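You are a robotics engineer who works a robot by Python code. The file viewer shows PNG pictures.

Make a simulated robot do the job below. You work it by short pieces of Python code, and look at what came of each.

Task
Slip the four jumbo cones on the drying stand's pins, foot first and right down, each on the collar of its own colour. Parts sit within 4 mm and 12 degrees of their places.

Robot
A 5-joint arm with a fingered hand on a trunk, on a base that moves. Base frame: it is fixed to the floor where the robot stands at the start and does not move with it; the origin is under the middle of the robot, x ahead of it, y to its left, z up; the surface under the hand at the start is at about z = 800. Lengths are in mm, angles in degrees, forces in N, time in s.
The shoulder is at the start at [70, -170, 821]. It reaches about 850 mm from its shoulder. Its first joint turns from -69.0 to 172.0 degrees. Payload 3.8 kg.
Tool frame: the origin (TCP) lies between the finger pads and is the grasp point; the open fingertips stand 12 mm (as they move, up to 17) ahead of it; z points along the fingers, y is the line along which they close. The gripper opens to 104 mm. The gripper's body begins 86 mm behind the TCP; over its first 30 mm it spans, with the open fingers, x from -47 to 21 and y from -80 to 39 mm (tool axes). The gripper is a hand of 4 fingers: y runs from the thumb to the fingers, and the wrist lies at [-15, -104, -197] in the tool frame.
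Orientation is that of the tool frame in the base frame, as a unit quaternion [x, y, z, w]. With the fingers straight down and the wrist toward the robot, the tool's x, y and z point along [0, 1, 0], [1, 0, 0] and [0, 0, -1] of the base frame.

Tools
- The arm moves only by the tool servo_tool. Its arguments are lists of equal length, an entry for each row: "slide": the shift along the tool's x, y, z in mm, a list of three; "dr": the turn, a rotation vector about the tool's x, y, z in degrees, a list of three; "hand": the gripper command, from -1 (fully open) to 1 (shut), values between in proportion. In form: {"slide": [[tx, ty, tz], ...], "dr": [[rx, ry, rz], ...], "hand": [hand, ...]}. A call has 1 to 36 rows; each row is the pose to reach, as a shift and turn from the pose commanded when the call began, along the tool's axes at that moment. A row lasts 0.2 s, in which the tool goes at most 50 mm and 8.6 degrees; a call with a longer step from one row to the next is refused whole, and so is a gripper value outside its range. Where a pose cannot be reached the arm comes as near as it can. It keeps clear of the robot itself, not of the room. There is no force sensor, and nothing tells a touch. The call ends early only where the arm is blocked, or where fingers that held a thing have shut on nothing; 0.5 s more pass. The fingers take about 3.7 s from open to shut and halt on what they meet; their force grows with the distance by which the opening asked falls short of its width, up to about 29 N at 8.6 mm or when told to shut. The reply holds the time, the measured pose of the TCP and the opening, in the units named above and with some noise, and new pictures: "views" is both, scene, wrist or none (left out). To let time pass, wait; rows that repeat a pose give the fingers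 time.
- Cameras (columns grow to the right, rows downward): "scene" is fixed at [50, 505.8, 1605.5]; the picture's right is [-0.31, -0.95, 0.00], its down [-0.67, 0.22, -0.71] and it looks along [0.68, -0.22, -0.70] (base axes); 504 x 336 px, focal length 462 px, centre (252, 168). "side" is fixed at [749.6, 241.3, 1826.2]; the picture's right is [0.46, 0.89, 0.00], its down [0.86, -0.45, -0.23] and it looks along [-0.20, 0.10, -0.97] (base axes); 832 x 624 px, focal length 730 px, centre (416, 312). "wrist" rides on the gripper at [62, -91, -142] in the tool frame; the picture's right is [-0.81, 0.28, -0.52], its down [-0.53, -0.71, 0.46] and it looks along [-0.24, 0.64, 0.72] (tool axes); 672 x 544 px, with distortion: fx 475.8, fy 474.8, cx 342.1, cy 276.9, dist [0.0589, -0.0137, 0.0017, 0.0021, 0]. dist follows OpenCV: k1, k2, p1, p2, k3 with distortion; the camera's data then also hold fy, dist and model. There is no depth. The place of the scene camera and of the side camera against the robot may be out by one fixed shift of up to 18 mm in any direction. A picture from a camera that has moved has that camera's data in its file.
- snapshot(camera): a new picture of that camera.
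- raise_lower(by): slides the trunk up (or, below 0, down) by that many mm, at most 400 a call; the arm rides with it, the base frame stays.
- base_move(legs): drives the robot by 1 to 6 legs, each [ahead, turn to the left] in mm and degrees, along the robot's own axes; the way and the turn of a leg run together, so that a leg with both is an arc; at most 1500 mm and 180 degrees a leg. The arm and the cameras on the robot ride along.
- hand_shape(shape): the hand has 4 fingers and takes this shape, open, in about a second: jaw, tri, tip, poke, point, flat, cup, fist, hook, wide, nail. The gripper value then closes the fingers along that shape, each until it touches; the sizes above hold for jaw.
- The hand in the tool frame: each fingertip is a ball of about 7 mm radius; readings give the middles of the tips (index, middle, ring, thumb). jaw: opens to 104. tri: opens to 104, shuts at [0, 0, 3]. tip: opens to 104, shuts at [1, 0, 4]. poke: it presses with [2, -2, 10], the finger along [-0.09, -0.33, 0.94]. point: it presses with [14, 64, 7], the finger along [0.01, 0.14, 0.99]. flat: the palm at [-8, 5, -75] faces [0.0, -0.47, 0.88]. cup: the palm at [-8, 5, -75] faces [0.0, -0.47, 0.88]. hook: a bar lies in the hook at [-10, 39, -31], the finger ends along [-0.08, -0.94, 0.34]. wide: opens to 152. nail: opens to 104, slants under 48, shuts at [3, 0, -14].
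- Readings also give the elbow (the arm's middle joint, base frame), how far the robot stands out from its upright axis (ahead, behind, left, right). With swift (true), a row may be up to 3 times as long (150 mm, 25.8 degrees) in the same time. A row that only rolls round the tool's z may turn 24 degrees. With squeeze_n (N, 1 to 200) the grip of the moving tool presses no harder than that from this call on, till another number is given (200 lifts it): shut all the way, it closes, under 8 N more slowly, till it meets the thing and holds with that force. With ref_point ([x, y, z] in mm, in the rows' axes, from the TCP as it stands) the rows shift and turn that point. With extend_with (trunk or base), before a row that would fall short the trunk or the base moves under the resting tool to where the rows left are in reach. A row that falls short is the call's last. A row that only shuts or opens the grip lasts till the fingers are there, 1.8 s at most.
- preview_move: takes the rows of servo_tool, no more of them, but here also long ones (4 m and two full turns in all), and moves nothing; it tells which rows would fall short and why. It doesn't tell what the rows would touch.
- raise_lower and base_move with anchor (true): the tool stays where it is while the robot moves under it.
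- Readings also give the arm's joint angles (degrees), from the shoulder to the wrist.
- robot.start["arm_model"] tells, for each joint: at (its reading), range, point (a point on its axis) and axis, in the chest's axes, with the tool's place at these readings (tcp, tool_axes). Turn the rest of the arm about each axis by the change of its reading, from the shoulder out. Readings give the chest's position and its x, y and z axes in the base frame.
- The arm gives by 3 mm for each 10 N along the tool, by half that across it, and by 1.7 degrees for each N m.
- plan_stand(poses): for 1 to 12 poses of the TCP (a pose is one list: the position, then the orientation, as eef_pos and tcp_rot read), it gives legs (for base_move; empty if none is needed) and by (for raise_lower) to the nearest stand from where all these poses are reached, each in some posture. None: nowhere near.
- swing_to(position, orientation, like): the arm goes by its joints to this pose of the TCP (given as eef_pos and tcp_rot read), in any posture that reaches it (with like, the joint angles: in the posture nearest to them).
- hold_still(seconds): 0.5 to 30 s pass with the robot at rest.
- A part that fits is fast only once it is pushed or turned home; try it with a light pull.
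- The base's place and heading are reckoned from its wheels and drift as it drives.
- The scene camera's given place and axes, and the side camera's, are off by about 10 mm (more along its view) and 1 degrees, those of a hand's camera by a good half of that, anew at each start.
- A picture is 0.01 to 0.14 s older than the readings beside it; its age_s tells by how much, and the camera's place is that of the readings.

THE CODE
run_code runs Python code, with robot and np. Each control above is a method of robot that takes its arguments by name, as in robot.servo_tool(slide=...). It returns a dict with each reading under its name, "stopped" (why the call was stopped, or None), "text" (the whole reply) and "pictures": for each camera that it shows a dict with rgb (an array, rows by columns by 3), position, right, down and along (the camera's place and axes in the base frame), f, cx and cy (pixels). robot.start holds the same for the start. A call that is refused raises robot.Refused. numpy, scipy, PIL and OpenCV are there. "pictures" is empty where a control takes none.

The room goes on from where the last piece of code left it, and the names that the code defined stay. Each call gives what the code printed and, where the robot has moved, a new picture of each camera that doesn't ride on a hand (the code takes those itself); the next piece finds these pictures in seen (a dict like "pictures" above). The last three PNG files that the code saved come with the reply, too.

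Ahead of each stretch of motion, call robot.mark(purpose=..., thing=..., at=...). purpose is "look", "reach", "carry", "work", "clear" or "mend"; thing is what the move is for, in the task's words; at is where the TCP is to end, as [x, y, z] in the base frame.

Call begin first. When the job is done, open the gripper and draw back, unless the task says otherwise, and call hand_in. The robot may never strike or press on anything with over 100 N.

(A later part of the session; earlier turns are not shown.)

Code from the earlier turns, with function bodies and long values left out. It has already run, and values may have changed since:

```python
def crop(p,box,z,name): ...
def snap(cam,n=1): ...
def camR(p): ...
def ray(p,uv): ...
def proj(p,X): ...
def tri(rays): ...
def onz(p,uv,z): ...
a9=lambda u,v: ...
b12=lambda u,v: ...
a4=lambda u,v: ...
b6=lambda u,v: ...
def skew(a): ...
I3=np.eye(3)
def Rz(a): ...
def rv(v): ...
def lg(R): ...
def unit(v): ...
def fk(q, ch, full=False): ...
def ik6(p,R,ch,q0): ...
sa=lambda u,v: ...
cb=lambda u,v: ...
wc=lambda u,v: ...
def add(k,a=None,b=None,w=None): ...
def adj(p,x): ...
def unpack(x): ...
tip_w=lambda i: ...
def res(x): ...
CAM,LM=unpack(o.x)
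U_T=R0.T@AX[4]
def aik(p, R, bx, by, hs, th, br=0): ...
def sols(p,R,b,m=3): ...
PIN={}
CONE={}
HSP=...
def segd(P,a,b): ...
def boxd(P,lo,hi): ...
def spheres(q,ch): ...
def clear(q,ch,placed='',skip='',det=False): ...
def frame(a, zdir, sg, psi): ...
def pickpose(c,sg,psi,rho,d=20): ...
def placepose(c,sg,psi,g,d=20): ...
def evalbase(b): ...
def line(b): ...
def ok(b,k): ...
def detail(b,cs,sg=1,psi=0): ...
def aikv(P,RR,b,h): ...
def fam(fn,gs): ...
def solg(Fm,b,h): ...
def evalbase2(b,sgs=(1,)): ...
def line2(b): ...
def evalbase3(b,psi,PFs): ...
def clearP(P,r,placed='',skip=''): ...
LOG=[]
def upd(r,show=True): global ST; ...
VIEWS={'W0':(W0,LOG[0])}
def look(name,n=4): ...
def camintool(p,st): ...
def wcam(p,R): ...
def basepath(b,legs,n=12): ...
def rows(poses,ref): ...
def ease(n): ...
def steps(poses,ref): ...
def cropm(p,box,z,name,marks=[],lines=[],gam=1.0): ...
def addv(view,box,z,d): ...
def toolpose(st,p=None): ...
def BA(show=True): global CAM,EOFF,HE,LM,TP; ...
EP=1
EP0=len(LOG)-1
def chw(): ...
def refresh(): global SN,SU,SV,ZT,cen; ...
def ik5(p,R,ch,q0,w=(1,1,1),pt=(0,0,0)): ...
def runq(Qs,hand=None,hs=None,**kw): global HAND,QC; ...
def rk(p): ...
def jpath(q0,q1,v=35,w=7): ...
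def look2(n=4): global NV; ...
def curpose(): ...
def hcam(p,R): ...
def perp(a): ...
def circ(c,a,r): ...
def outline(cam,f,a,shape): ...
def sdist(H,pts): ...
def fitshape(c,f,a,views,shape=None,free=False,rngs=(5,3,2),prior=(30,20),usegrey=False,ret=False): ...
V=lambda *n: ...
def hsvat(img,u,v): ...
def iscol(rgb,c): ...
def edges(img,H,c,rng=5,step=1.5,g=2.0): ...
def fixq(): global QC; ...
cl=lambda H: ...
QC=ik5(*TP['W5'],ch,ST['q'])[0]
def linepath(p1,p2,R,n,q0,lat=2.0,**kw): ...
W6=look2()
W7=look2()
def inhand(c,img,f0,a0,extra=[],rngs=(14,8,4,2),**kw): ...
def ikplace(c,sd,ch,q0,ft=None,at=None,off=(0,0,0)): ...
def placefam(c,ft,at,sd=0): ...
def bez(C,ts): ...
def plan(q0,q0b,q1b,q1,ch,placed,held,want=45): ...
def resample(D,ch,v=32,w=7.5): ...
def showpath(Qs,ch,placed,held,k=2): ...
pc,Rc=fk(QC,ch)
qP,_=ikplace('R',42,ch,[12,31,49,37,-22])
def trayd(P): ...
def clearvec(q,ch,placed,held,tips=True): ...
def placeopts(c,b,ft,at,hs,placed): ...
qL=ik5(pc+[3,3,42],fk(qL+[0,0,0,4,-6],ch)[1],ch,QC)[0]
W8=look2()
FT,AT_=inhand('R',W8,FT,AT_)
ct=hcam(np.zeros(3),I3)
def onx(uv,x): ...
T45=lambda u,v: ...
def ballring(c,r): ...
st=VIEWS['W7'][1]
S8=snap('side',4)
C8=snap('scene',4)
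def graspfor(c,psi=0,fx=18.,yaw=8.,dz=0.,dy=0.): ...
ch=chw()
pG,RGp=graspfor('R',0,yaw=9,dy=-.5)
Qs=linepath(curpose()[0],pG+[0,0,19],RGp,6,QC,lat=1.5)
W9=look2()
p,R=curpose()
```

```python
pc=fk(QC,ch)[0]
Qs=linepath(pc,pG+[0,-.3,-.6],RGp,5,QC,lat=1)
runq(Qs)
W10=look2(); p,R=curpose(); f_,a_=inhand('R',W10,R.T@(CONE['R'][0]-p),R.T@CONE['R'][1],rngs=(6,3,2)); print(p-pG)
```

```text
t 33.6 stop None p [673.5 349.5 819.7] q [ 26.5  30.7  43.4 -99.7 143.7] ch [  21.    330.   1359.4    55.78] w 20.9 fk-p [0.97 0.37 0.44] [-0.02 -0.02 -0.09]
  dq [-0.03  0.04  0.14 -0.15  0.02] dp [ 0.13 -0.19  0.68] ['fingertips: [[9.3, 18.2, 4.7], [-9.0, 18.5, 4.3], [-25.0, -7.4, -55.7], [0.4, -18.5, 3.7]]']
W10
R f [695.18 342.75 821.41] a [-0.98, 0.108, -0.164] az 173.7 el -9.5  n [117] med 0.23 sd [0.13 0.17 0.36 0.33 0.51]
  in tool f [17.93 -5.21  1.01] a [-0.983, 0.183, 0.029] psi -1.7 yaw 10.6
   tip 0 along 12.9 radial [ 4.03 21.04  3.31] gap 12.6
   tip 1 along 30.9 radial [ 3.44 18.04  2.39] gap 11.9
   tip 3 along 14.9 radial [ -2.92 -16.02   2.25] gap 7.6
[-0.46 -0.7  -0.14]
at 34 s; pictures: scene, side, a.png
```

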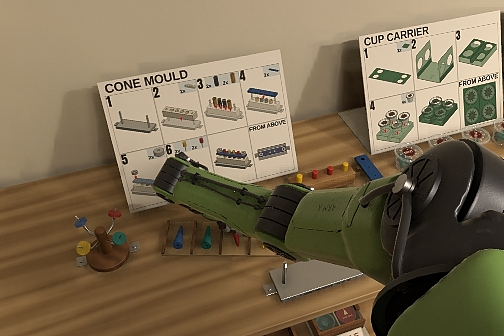

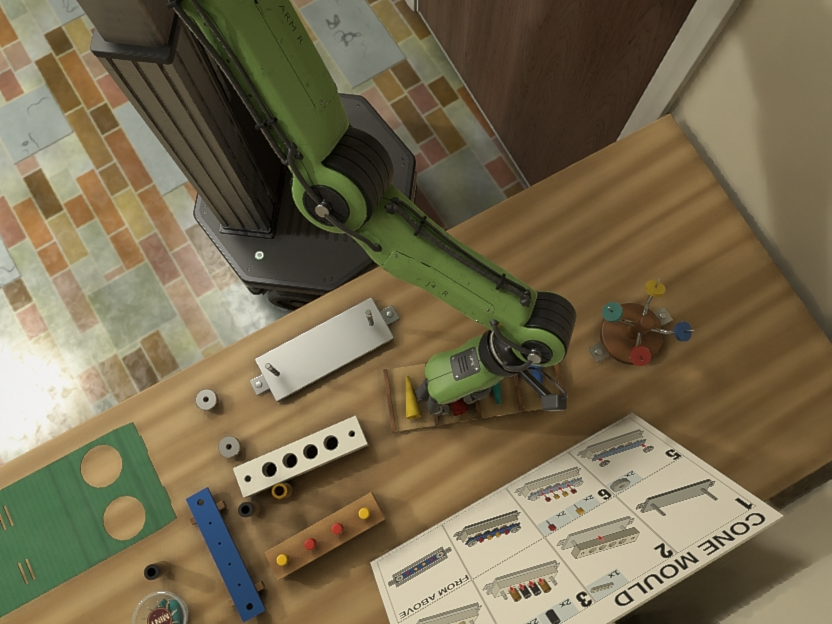

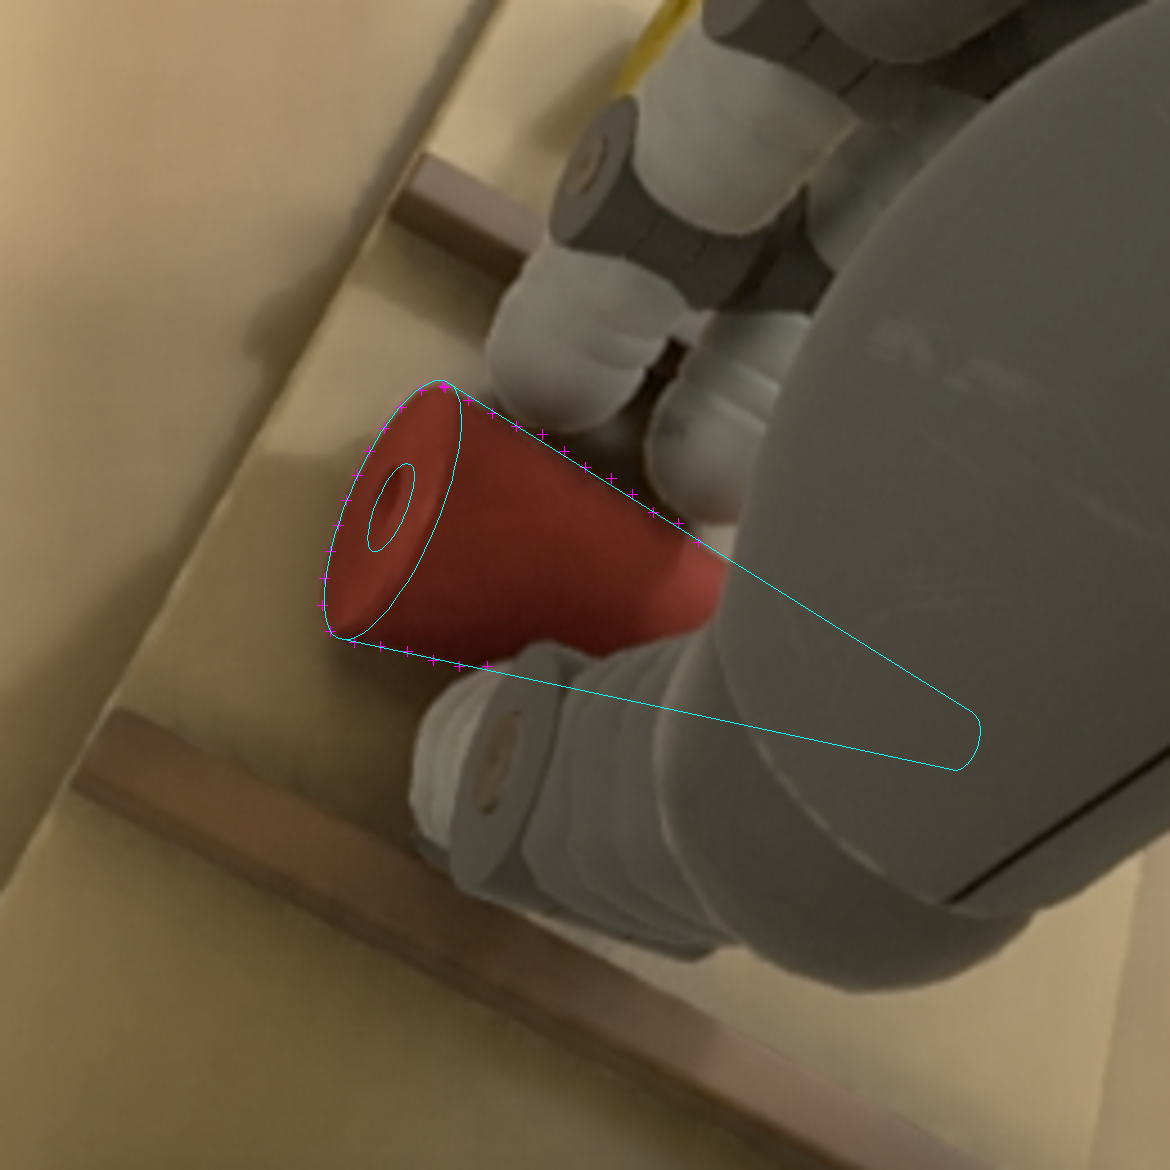

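```python
runq([QC],hand=[1],squeeze_n=2)
W11=look2(); p,R=curpose(); FT,AT_=inhand('R',W11,R.T@(CONE['R'][0]-p),R.T@CONE['R'][1],rngs=(8,4,2),extra=[(snap('side',3),CAM['side']),(snap('scene',3),CAM['scene'])]); print(p-pG)
```

```text
t 34.6 stop None p [673.2 350.  819.7] q [ 26.5  30.7  43.5 -99.8 143.6] ch [  20.8   330.1  1359.4    55.79] w 11.0 fk-p [1.02 0.33 0.83] [-0.01  0.04 -0.01]
  dq [-0.03  0.04  0.24 -0.25 -0.08] dp [0.07 0.15 1.07] ['fingertips: [[9.7, 12.3, 4.7], [-8.1, 13.4, 4.7], [-25.1, -7.0, -58.1], [-0.4, -15.0, 3.7]]']
W11
R f [694.65 342.5  819.44] a [-0.985, 0.08, -0.151] az 175.4 el -8.7  n [112, 27, 26] med 0.17 sd [0.07 0.11 0.19 0.22 0.36]
  in tool f [17.61 -4.4   3.14] a [-0.977, 0.211, 0.017] psi -1.0 yaw 12.2
   tip 0 along 11.3 radial [ 3.11 14.32  1.37] gap 5.4
   tip 1 along 28.9 radial [ 2.54 11.7   1.08] gap 5.2
   tip 3 along 15.4 radial [ -2.98 -13.85   0.31] gap 5.4
[-0.73 -0.22  0.05]
at 35 s; pictures: scene, side, a.png
```

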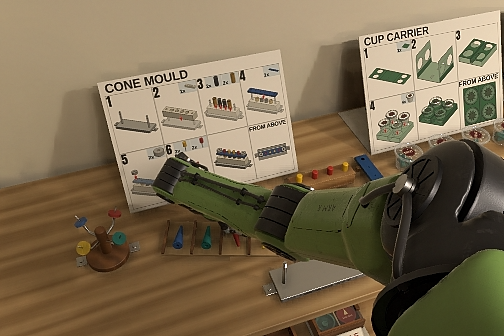

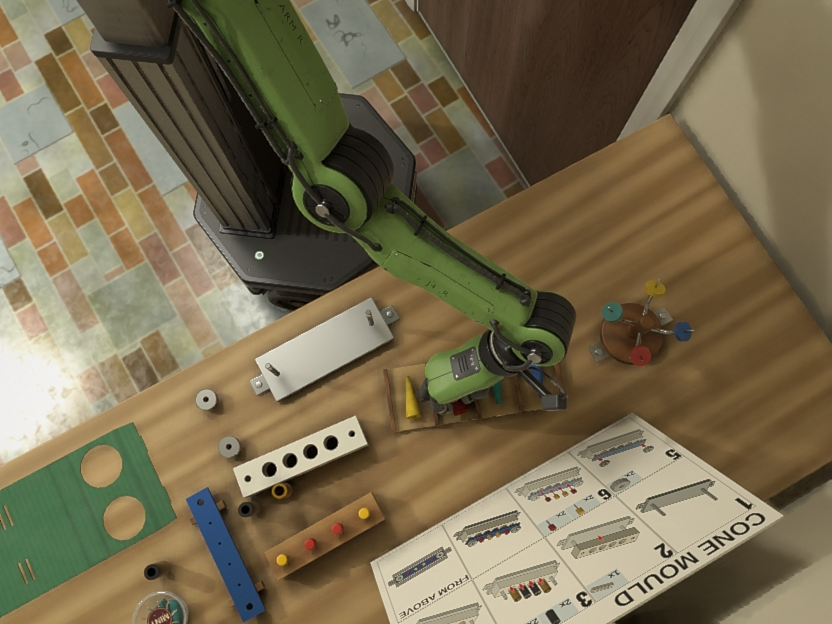

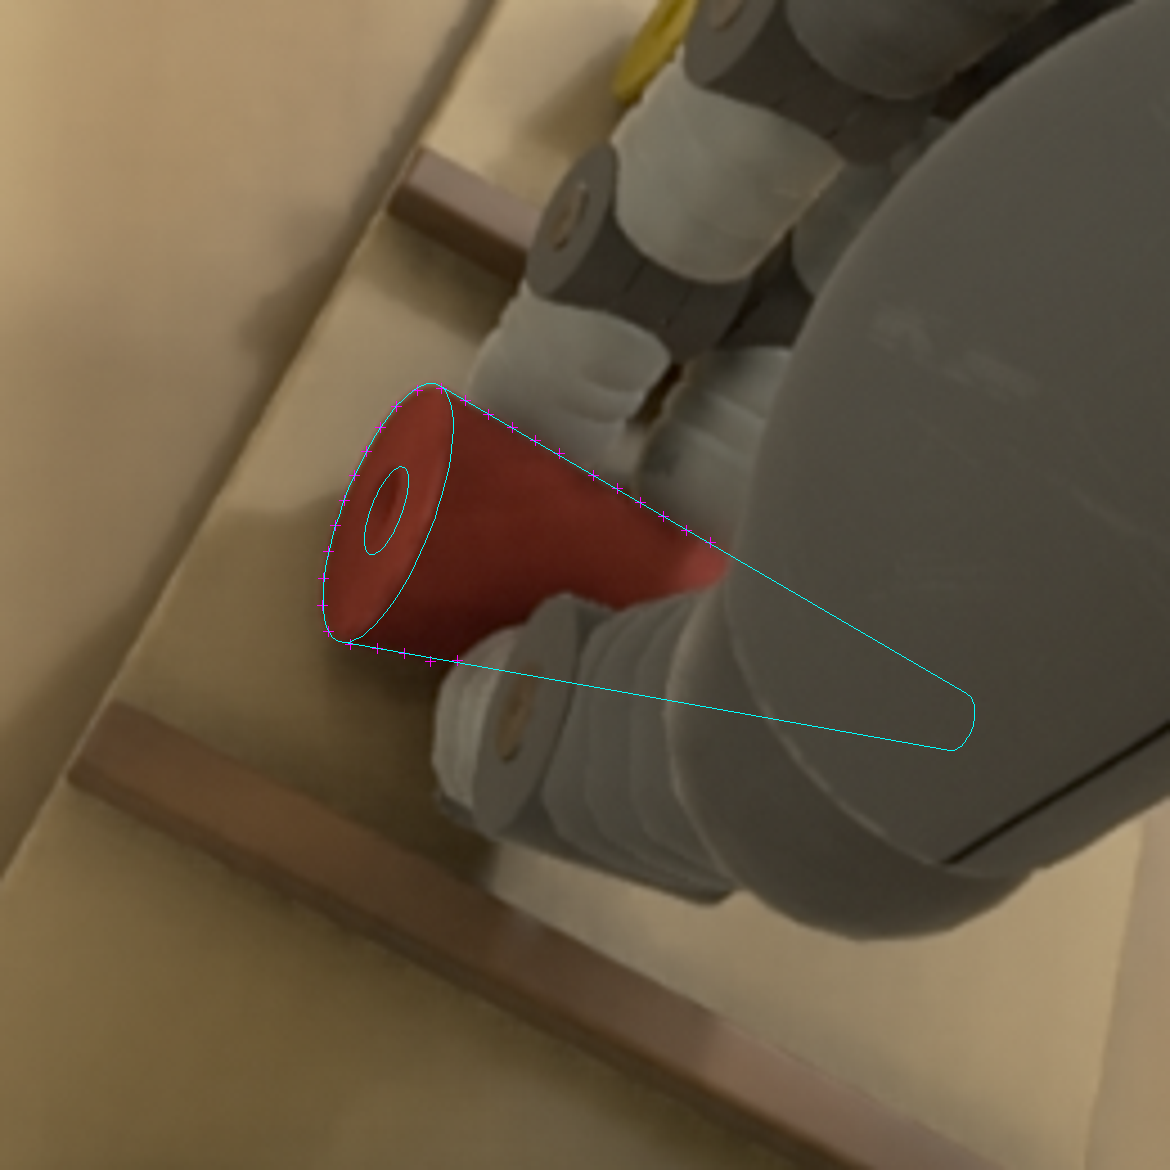

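```python
pc,Rc=fk(QC,ch)
robot.mark(purpose='carry',thing='red cone',at=rk(PIN['R'][0]+18*PIN['R'][1]))
runq(linepath(pc,pc+[0,0,13],Rc,4,QC))
W12=look2(); FT,AT_=inhand('R',W12,FT,AT_,rngs=(8,4,2),extra=[(snap('side',3),CAM['side']),(snap('scene',3),CAM['scene'])])
```

```text
t 35.9 stop None p [674.9 349.3 832.3] q [  25.8   31.2   46.9 -103.   143.3] ch [  21.2   330.   1359.4    55.79] w 10.2 fk-p [0.01 1.37 0.93] [-0.02  0.    0.02]
  dq [ 0.18  0.02 -0.12 -0.08 -0.21] dp [0.37 0.62 0.77] ['fingertips: [[9.7, 12.3, 4.7], [-8.1, 13.4, 4.7], [-24.9, -6.7, -58.4], [0.4, -14.2, 3.3]]']
W12
R f [698.9  341.01 832.01] a [-0.977, 0.095, -0.189] az 174.5 el -10.9  n [126, 35, 23] med 0.14 sd [0.06 0.09 0.15 0.21 0.32]
  in tool f [20.88 -4.    3.65] a [-0.98, 0.191, 0.055] psi -3.2 yaw 11.0
   tip 0 along 14.1 radial [ 2.67 13.61  0.27] gap 4.9
   tip 1 along 31.8 radial [ 2.17 11.33 -0.71] gap 5.1
   tip 3 along 18.1 radial [ -2.74 -13.65  -1.35] gap 5.6
at 36 s; pictures: scene, side, a.png
```

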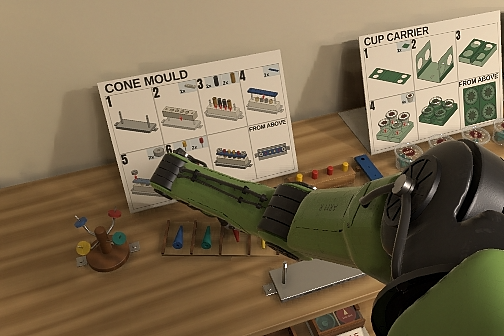

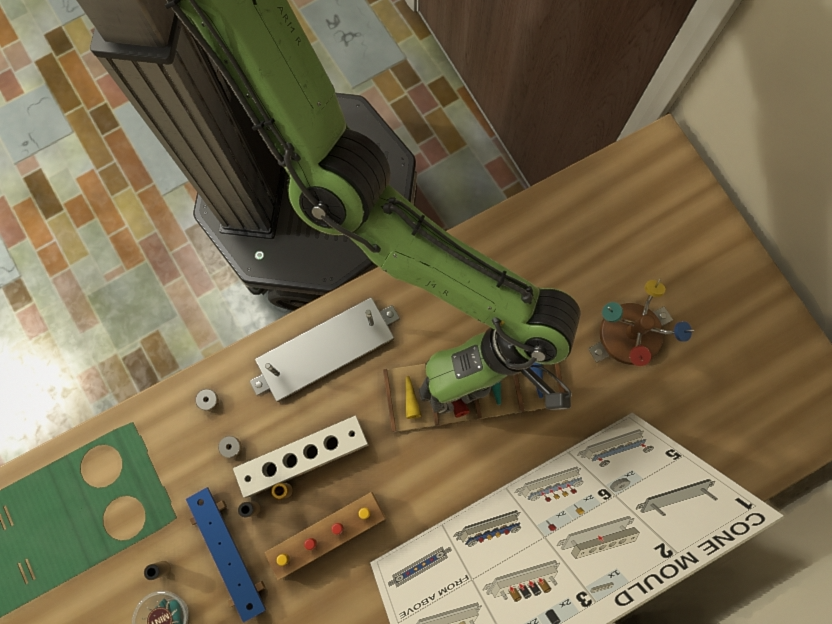

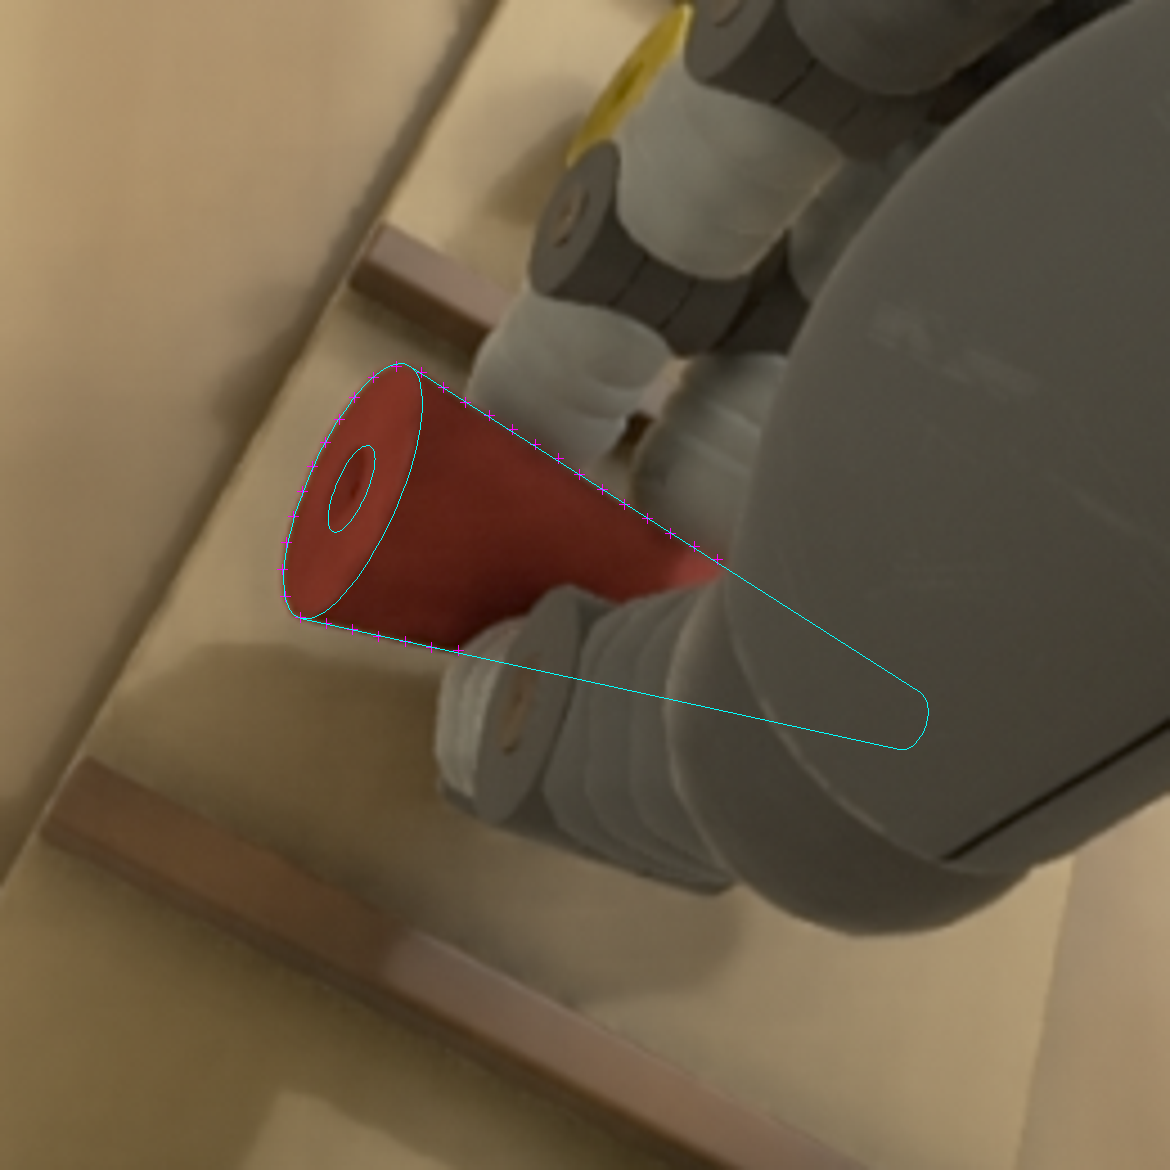

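```python
upd(robot.hold_still(seconds=0.7)); print(ST['tips'])
W13=look2(); FT,AT_=inhand('R',W13,FT,AT_,rngs=(8,4,2),extra=[(snap('side',3),CAM['side']),(snap('scene',3),CAM['scene'])])
```

```text
t 36.6 stop None p [675.2 349.2 832.1] q [  25.9   31.2   46.7 -102.9  143.3] ch [  21.2   330.1  1359.4    55.78] w 10.2 fk-p [-0.05  1.54  0.95] [ 0.01  0.01 -0.03]
[[  9.7  12.3   4.7]
 [ -8.1  13.4   4.7]
 [-24.9  -6.7 -58.4]
 [  0.1 -15.6   2.7]]
W13
R f [699.17 340.86 831.8 ] a [-0.976, 0.1, -0.193] az 174.1 el -11.1  n [126, 40, 24] med 0.17 sd [0.06 0.08 0.15 0.21 0.32]
  in tool f [20.92 -3.89  3.68] a [-0.981, 0.186, 0.059] psi -3.4 yaw 10.7
   tip 0 along 14.1 radial [ 2.58 13.58  0.19] gap 4.9
   tip 1 along 31.7 radial [ 2.11 11.4  -0.86] gap 5.2
   tip 3 along 18.2 radial [ -2.98 -15.09  -2.05] gap 7.2
at 37 s; pictures: scene, side, a.png
```

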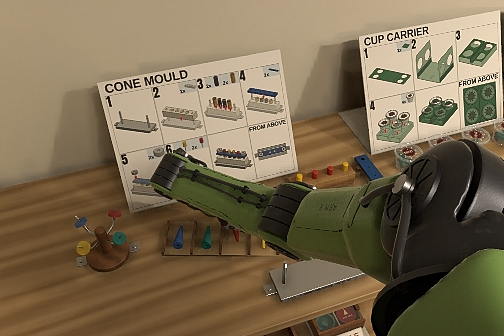

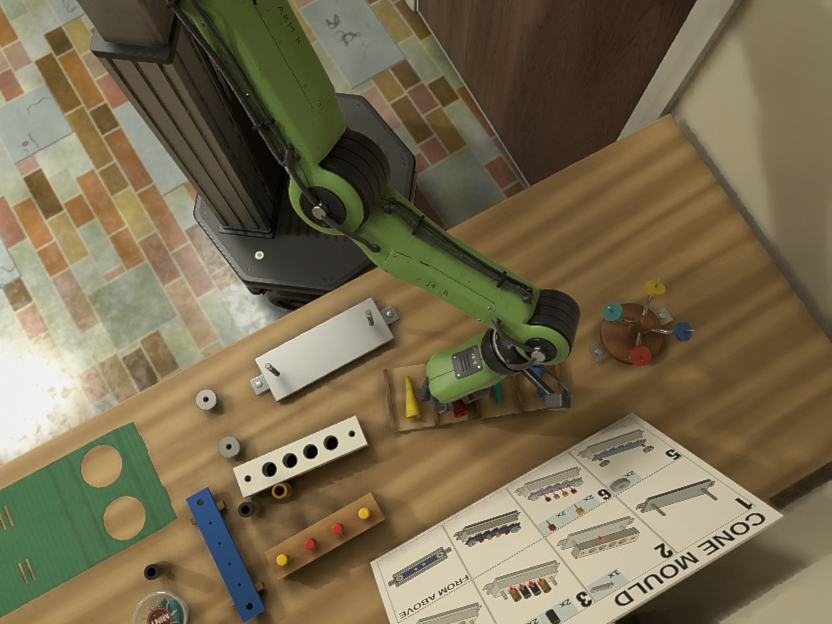

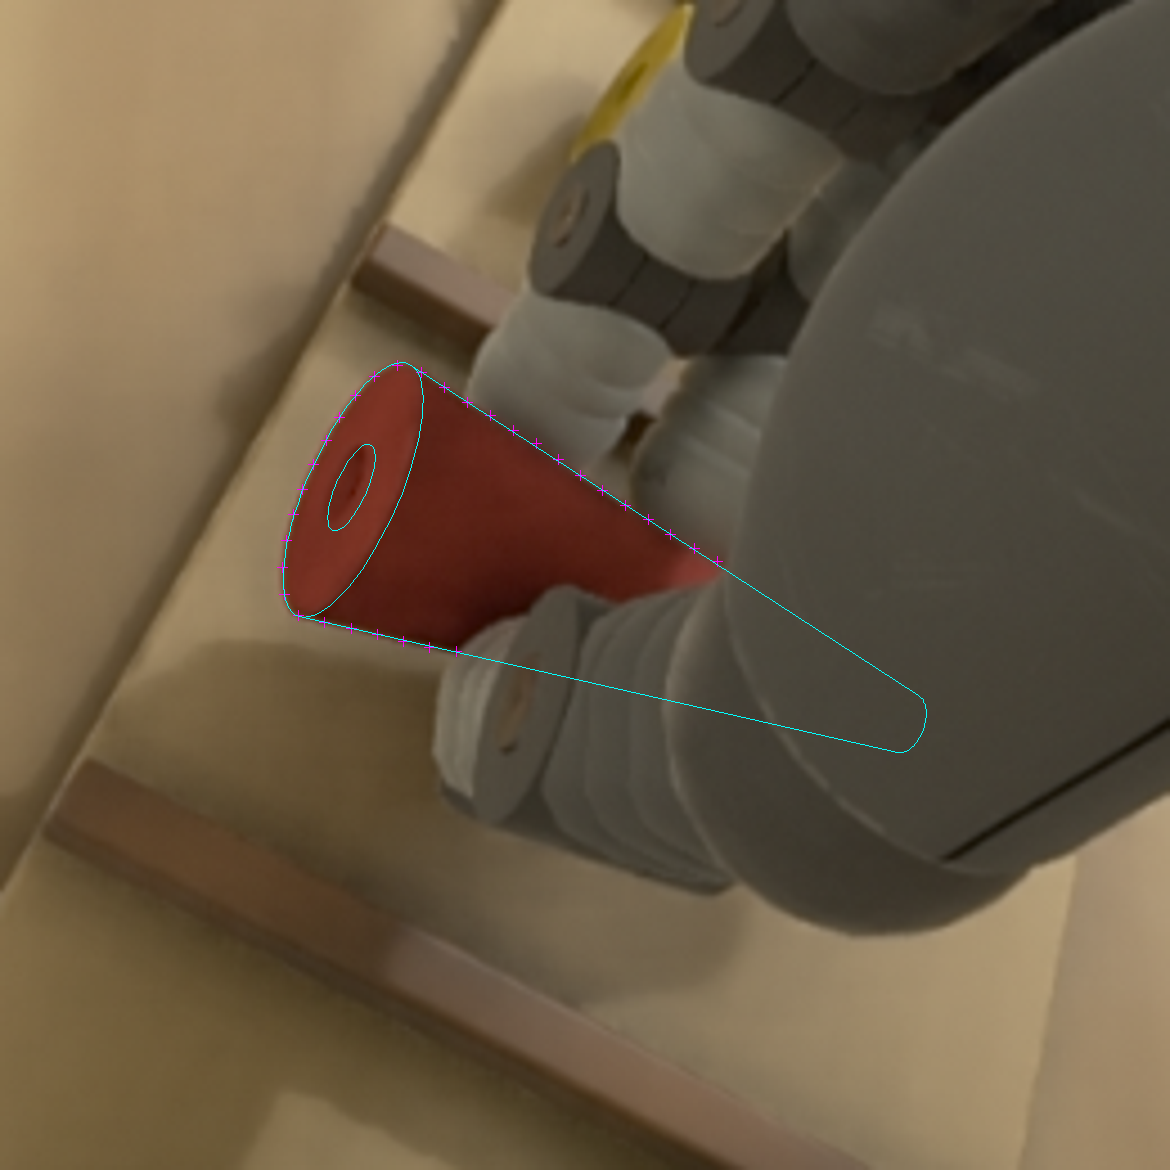

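```python
ch=chw(); b=ch[[0,1,3]]
placeopts('R',b,FT,AT_,(1359,1375,1390),'')
for th in (50,45): placeopts('R',[b[0],b[1],th],FT,AT_,(1359,1390),'')
placeopts('Y',b,FT,AT_,(1250,1300,1359,1390),'R')
for th in (45,65,75): placeopts('Y',[b[0],b[1],th],FT,AT_,(1300,1359,1390),'R')
```

```text
R [ 24. 328.  50.] 1359 g 58 [ 23.  19.  32.  45. -35.] cam [604. 487. 840.] {'table': 12, 'tray': 44, 'post': 32, 'G': 16, 'B': 48}
R [ 24. 328.  45.] 1359 g 53 [ 25.  13.  35.  37. -41.] cam [596. 498. 848.] {'table': 21, 'post': 32, 'G': 18, 'B': 45}
Y [ 24. 328.  55.] 1250 g -121 [  6.  18.  79.  10. -95.] cam [576. 515. 832.] {'table': 6, 'post': 45, 'G': 25}
Y [ 24. 328.  55.] 1300 g -122 [  9.  15.  66.  21. -98.] cam [575. 516. 831.] {'table': 5, 'post': 45, 'G': 25}
Y [ 24. 328.  55.] 1359 g -124 [  16.   12.   42.   38. -102.] cam [573. 519. 829.] {'table': 3, 'post': 46, 'G': 27}
Y [ 24. 328.  45.] 1300 g -133 [  20.    1.   48.   33. -113.] cam [559. 539. 815.] {'table': -12, 'post': 50, 'G': 34}
Y [ 24. 328.  65.] 1300 g -109 [ -3.  32.  74.  18. -80.] cam [601. 494. 851.] {'table': 25, 'tray': 50, 'post': 40, 'G': 15}
Y [ 24. 328.  65.] 1359 g -112 [  4.  26.  55.  31. -87.] cam [595. 499. 846.] {'table': 21, 'post': 41, 'G': 17}
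Y [ 24. 328.  65.] 1390 g -114 [ 10.  22.  40.  41. -91.] cam [590. 502. 843.] {'table': 17, 'post': 42, 'G': 19}
Y [ 24. 328.  75.] 1300 g -87 [-18.  53.  72.  31. -56.] cam [652. 476. 879.] {'tray': 33, 'post': 32, 'G': 7}
Y [ 24. 328.  75.] 1359 g -96 [ -9.  40.  58.  35. -69.] cam [630. 481. 868.] {'table': 43, 'tray': 36, 'post': 35, 'G': 8}
Y [ 24. 328.  75.] 1390 g -100 [ -3.  35.  47.  41. -75.] cam [620. 484. 863.] {'table': 38, 'tray': 40, 'post': 37, 'G': 10}
at 37 s; pictures: none, as the robot has not moved
```

```python
def handclear(c,ft,at,placed,gs):
    Fm=placefam(c,ft,at)
    for g in gs:
        i=int(g+180); p,R=Fm[1][i],Fm[2][i]; u=R@U_T; P=p+HSP[:,:3]@R.T
        d0=clearP(P,HSP[:,3],'',c); d1=clearP(P,HSP[:,3],'YGRB',c); d0['tray']=round((trayd(P)-HSP[:,3]).min())
        if min(d0.values())>0: print('  ',c,g,'az %d'%np.degrees(np.arctan2(u[1],u[0])),{k:v for k,v in d0.items() if v<30},'placed',{k:v for k,v in d1.items() if v<30 and k in 'YGRB'})
for c in 'YGB': handclear(c,FT,AT_,'',range(-180,180,8))
for th in (42,45,48,51,55):
    for yaw in (0,5,10):
        p,R=graspfor('Y',0,yaw=yaw); print(th,yaw,[(round(h),q.round()) for h,q in sols(p,R,[b[0],b[1],th],m=0) if q[1]<80])
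```

```text
Y -124 az 52 {'table': 2, 'G': 27} placed {'G': 27}
   Y -116 az 59 {'table': 14, 'G': 20} placed {'G': 20}
   Y -108 az 66 {'table': 26, 'G': 15} placed {'G': 12}
   Y -100 az 73 {'G': 10} placed {'G': 4}
   Y -92 az 80 {'G': 7} placed {'G': -5}
   Y -84 az 88 {'post': 29, 'G': 7} placed {'G': -18}
   Y -76 az 95 {'post': 27, 'G': 8} placed {'G': -20}
   Y -68 az 103 {'post': 25, 'G': 12} placed {'G': -6}
   Y -60 az 111 {'post': 23, 'G': 18} placed {'G': -10}
   Y -52 az 119 {'post': 22, 'G': 22} placed {'G': -6}
   Y -44 az 128 {'post': 21, 'G': 17, 'R': 28} placed {'G': -8, 'R': 23}
   Y -36 az 136 {'post': 21, 'G': 15, 'R': 25} placed {'G': -16, 'R': 12}
   Y -28 az 145 {'post': 22, 'G': 17, 'R': 24, 'B': 28} placed {'G': -6, 'R': -1, 'B': 28}
   Y -20 az 153 {'sign': 20, 'post': 24, 'G': 19, 'R': 26, 'B': 21} placed {'G': 7, 'R': -3, 'B': 21}
   Y -12 az 161 {'sign': 9, 'post': 26, 'G': 19, 'B': 15} placed {'G': 9, 'R': 7, 'B': 13}
   Y -4 az 169 {'sign': 15, 'post': 29, 'G': 22, 'B': 10} placed {'G': 14, 'R': 12, 'B': 6}
   Y 4 az 177 {'sign': 29, 'G': 26, 'B': 7} placed {'G': 20, 'R': 21, 'B': -1}
   Y 12 az -174 {'G': 27, 'B': 5} placed {'G': 27, 'R': 28, 'B': -15}
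   Y 20 az -167 {'G': 29, 'B': 7} placed {'G': 29, 'B': -23}
   Y 28 az -160 {'B': 10} placed {'B': -10}
   Y 36 az -153 {'B': 15} placed {'B': -8}
   Y 44 az -146 {'B': 22} placed {'B': -7}
   Y 52 az -139 {'table': 21, 'wall': 25, 'post': 29, 'B': 17} placed {'B': -5}
   Y 60 az -132 {'table': 9, 'wall': 4, 'B': 14} placed {'B': -16}
   G -60 az -158 {'sign': 22, 'post': 23, 'R': 17} placed {'R': -10}
   G -52 az -149 {'post': 21, 'R': 21} placed {'R': -5}
   G -44 az -141 {'post': 21, 'R': 15, 'B': 28} placed {'R': -9, 'B': 22}
   G -36 az -133 {'post': 21, 'R': 14, 'B': 25} placed {'R': -17, 'B': 12}
   G -28 az -124 {'post': 22, 'Y': 29, 'R': 16, 'B': 24} placed {'Y': 29, 'R': -6, 'B': -1}
   G -20 az -116 {'post': 24, 'Y': 22, 'R': 17, 'B': 26} placed {'Y': 22, 'R': 7, 'B': -4}
   G -12 az -108 {'post': 26, 'Y': 16, 'R': 18} placed {'Y': 14, 'R': 8, 'B': 7}
   G -4 az -100 {'post': 29, 'Y': 11, 'R': 21} placed {'Y': 6, 'R': 13, 'B': 12}
   G 4 az -92 {'Y': 7, 'R': 24} placed {'Y': -2, 'R': 20, 'B': 21}
   G 12 az -84 {'wall': 26, 'Y': 6, 'R': 25} placed {'Y': -15, 'R': 25, 'B': 28}
   G 20 az -77 {'wall': 23, 'Y': 7, 'R': 28} placed {'Y': -23, 'R': 28, 'B': 29}
   G 28 az -70 {'wall': 25, 'Y': 10} placed {'Y': -10}
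   G 36 az -63 {'Y': 16} placed {'Y': -9}
   G 44 az -56 {'post': 29, 'Y': 22} placed {'Y': -8}
   G 52 az -49 {'table': 21, 'post': 29, 'Y': 17} placed {'Y': -5}
   G 60 az -42 {'table': 9, 'Y': 15} placed {'Y': -16}
   B -116 az -29 {'table': 15, 'wall': 7, 'Y': 20} placed {'Y': 20}
   B -108 az -22 {'table': 27, 'wall': 28, 'Y': 15} placed {'Y': 11}
   B -100 az -15 {'Y': 10} placed {'Y': 4}
   B -92 az -8 {'Y': 7} placed {'Y': -6}
   B -84 az -1 {'Y': 7} placed {'Y': -19}
   B -76 az 6 {'post': 27, 'Y': 9} placed {'Y': -19}
   B -68 az 14 {'post': 25, 'Y': 13} placed {'Y': -6}
   B -60 az 22 {'post': 23, 'Y': 18} placed {'Y': -10}
   B -52 az 30 {'post': 22, 'Y': 22} placed {'Y': -5}
   B -44 az 38 {'post': 22, 'Y': 17} placed {'Y': -9, 'G': 24}
   B -36 az 47 {'post': 22, 'Y': 16, 'G': 27} placed {'Y': -16, 'G': 13}
   B -28 az 55 {'post': 23, 'Y': 18, 'G': 26, 'R': 29} placed {'Y': -5, 'G': 0, 'R': 29}
   B -20 az 63 {'post': 25, 'Y': 19, 'G': 28, 'R': 22} placed {'Y': 7, 'G': -2, 'R': 22}
   B -12 az 72 {'post': 27, 'Y': 20, 'R': 16} placed {'Y': 9, 'G': 8, 'R': 14}
   B -4 az 80 {'post': 29, 'Y': 22, 'R': 11} placed {'Y': 14, 'G': 13, 'R': 6}
   B 4 az 87 {'Y': 26, 'R': 8} placed {'Y': 21, 'G': 22, 'R': -1}
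   B 12 az 95 {'Y': 27, 'R': 6} placed {'Y': 27, 'G': 29, 'R': -15}
   B 20 az 102 {'Y': 29, 'R': 7} placed {'Y': 29, 'R': -23}
   B 28 az 109 {'R': 10} placed {'R': -10}
   B 36 az 116 {'sign': 6, 'R': 16} placed {'R': -9}
42 0 []
42 5 []
42 10 []
45 0 []
45 5 []
45 10 []
48 0 [(1314, array([  20.,   30.,   65., -114.,  142.]))]
48 5 [(1336, array([  23.,   29.,   57., -110.,  146.]))]
48 10 [(1356, array([  27.,   28.,   47., -106.,  150.]))]
51 0 [(1384, array([ 21.,  29.,  48., -99., 145.]))]
51 5 [(1394, array([ 25.,  29.,  39., -96., 148.]))]
51 10 [(1400, array([ 30.,  28.,  29., -93., 151.]))]
55 0 [(1431, array([ 26.,  30.,  27., -84., 146.]))]
55 5 []
55 10 []
at 37 s; pictures: none, as the robot has not moved
```

```python
placeopts('R',[b[0],b[1],43.5],FT,AT_,(1359,),'')
pc,Rc=fk(QC,ch)
qL=np.array([22,34,70,-109,128.]); qL=ik5(np.array([688,365,900.]),fk(qL,ch)[1],ch,qL)[0]; print(qL,fk(qL,ch)[0])
print([{k:round(v) for k,v in clearvec(qL,np.r_[ch[:3],t],'',True).items() if v<60} for t in (55,50,46,42)])
Qs=[QC+(qL-QC)*t for t in ease(7)]; print(steps([fk(q,ch) for q in Qs],fk(QC,ch)))
runq(Qs)
W14=look2(); FT,AT_=inhand('R',W14,FT,AT_,rngs=(8,4,2),extra=[(snap('side',3),CAM['side']),(snap('scene',3),CAM['scene'])])
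```

```text
R [ 24. 328.  44.] 1359 g 51 [ 26.  12.  35.  35. -43.] cam [593. 501. 850.] {'table': 23, 'post': 32, 'G': 19, 'B': 44}
[  16.39   35.14   74.4  -109.88  129.88] [688. 365. 900.]
[{}, {'tray': 55}, {'tray': 57, 'stuff': 34}, {'stuff': 16}]
(np.float64(13.139226080169944), np.float64(3.6582400772819565))
t 38.3 stop None p [685.1 371.5 900.4] q [  16.5   35.2   74.5 -110.1  129.8] ch [  21.    329.9  1359.4    55.79] w 10.2 fk-p [0.39 0.44 1.01] [-0.01 -0.04  0.05]
  dq [ 0.11  0.06  0.1  -0.22 -0.08] dp [0.29 0.26 1.41] ['fingertips: [[9.7, 12.3, 4.7], [-8.1, 13.4, 4.7], [-24.9, -6.7, -58.4], [0.1, -15.6, 2.7]]']
W14
R f [709.22 370.23 901.55] a [-0.95, -0.225, -0.218] az -166.7 el -12.6  n [127, 41, 29] med 0.19 sd [0.07 0.08 0.14 0.24 0.42]
  in tool f [21.22 -4.14  3.36] a [-0.983, 0.179, 0.036] psi -2.0 yaw 10.3
   tip 0 along 14.3 radial [ 2.56 13.87  0.83] gap 5.2
   tip 1 along 32.0 radial [ 2.16 11.8   0.2 ] gap 5.6
   tip 3 along 18.7 radial [ -2.75 -14.81  -1.33] gap 6.8
at 38 s; pictures: scene, side, a.png
```

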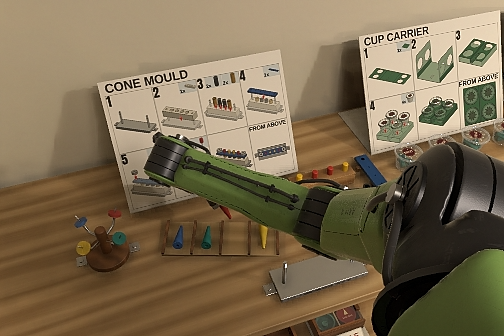

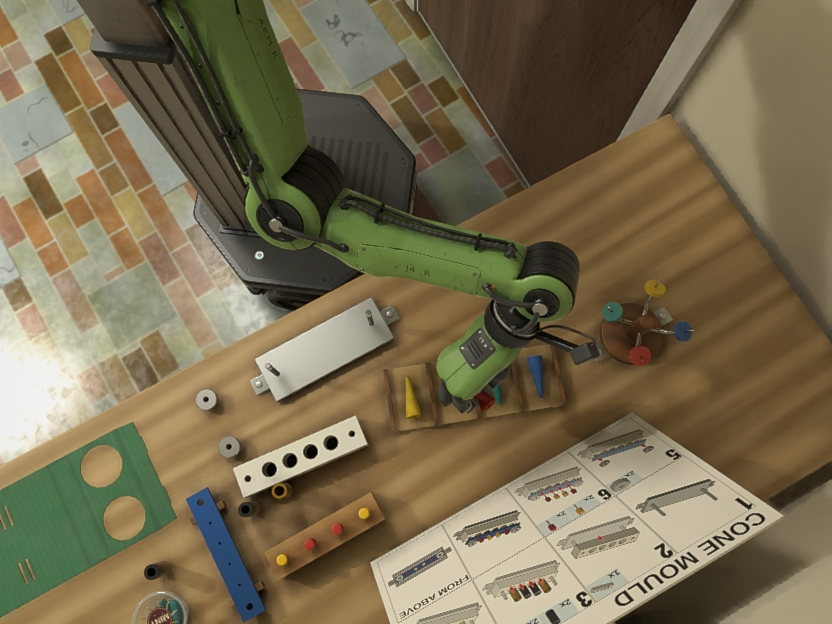

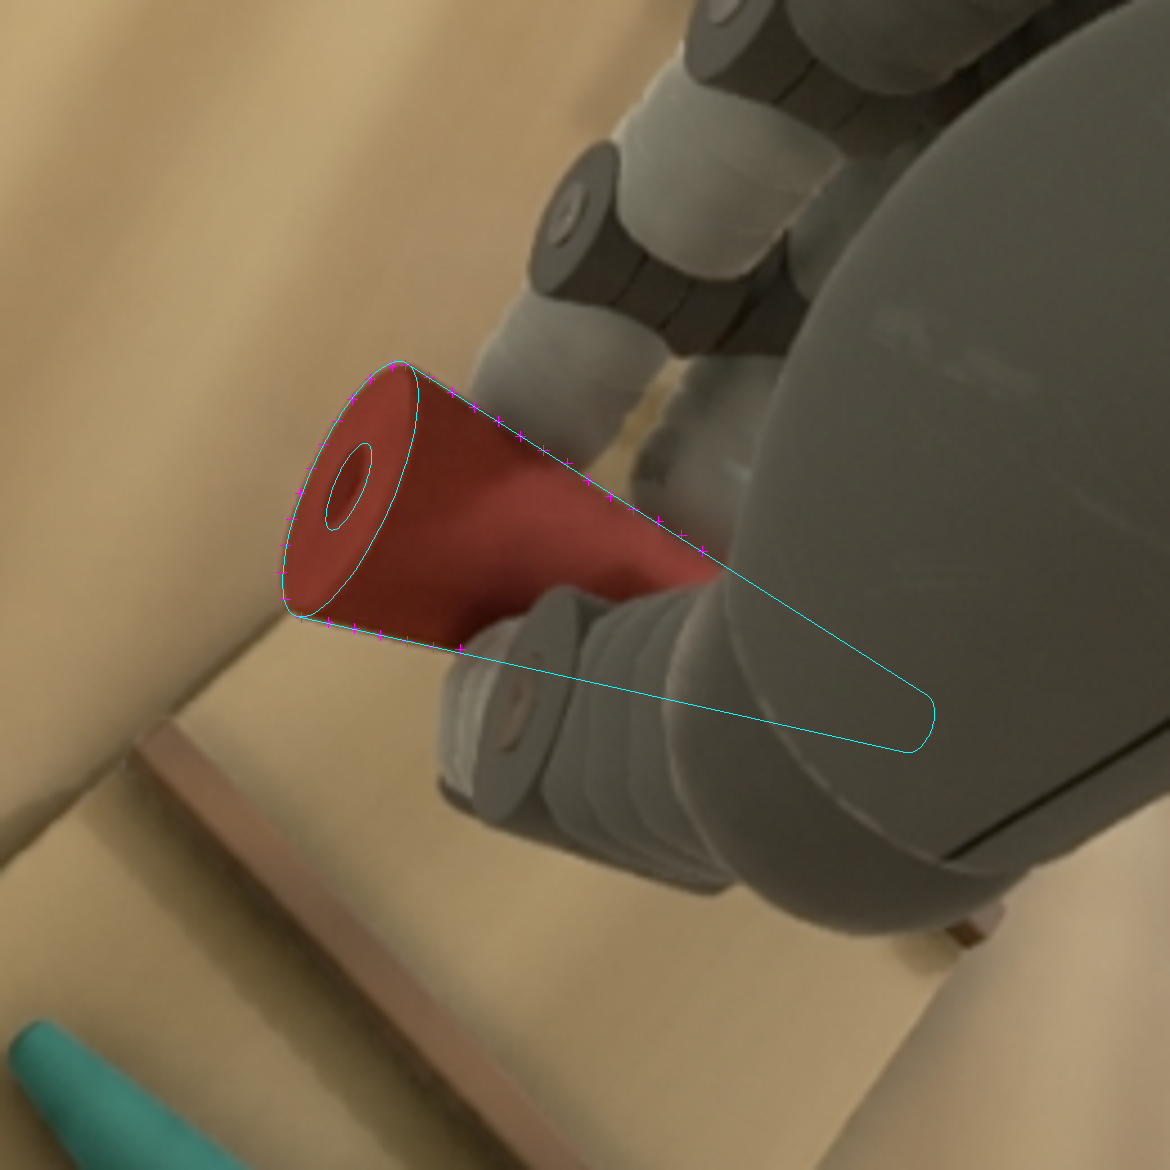

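```python
def basemove(legs):
    global EP,EP0
    r=robot.base_move(legs=legs); upd(r); EP+=1; EP0=len(LOG)-1; print('chest',chw(),'dq',ST['q']-QC)
basemove([[15,-10.5]])
W15=look2(); c=hcam(*curpose())
cropm(W15,(0,0,672,544),2,'b.png',marks=[proj(c,LM[k]) for k in LM if LM[k][1]<500],gam=.8)
FT_,A_=inhand('R',W15,FT,AT_,rngs=(6,3,2))
```

```text
t 39.6 stop None p [691.4 258.7 899.4] q [  16.7   35.1   74.1 -109.9  129.8] ch [  29.5   341.4  1359.1    45.12] w 10.2 fk-p [-0.63  1.63  0.72] [ 0.06  0.01 -0.11]
chest [  32.01  339.17 1359.1    44.72] dq [ 0.31 -0.04 -0.3  -0.02 -0.08]
W15
R f [714.62 253.98 900.3 ] a [-0.969, -0.06, -0.238] az -176.5 el -13.8  n [126] med 0.14 sd [0.09 0.12 0.23 0.32 0.46]
  in tool f [20.98 -4.13  3.41] a [-0.979, 0.193, 0.058] psi -3.3 yaw 11.2
   tip 0 along 14.3 radial [ 2.73 13.66  0.47] gap 5.0
   tip 1 along 31.9 radial [ 2.21 11.35 -0.54] gap 5.1
   tip 3 along 18.2 radial [ -3.06 -14.99  -1.75] gap 7.0
at 40 s; pictures: scene, side, b.png, a.png
```

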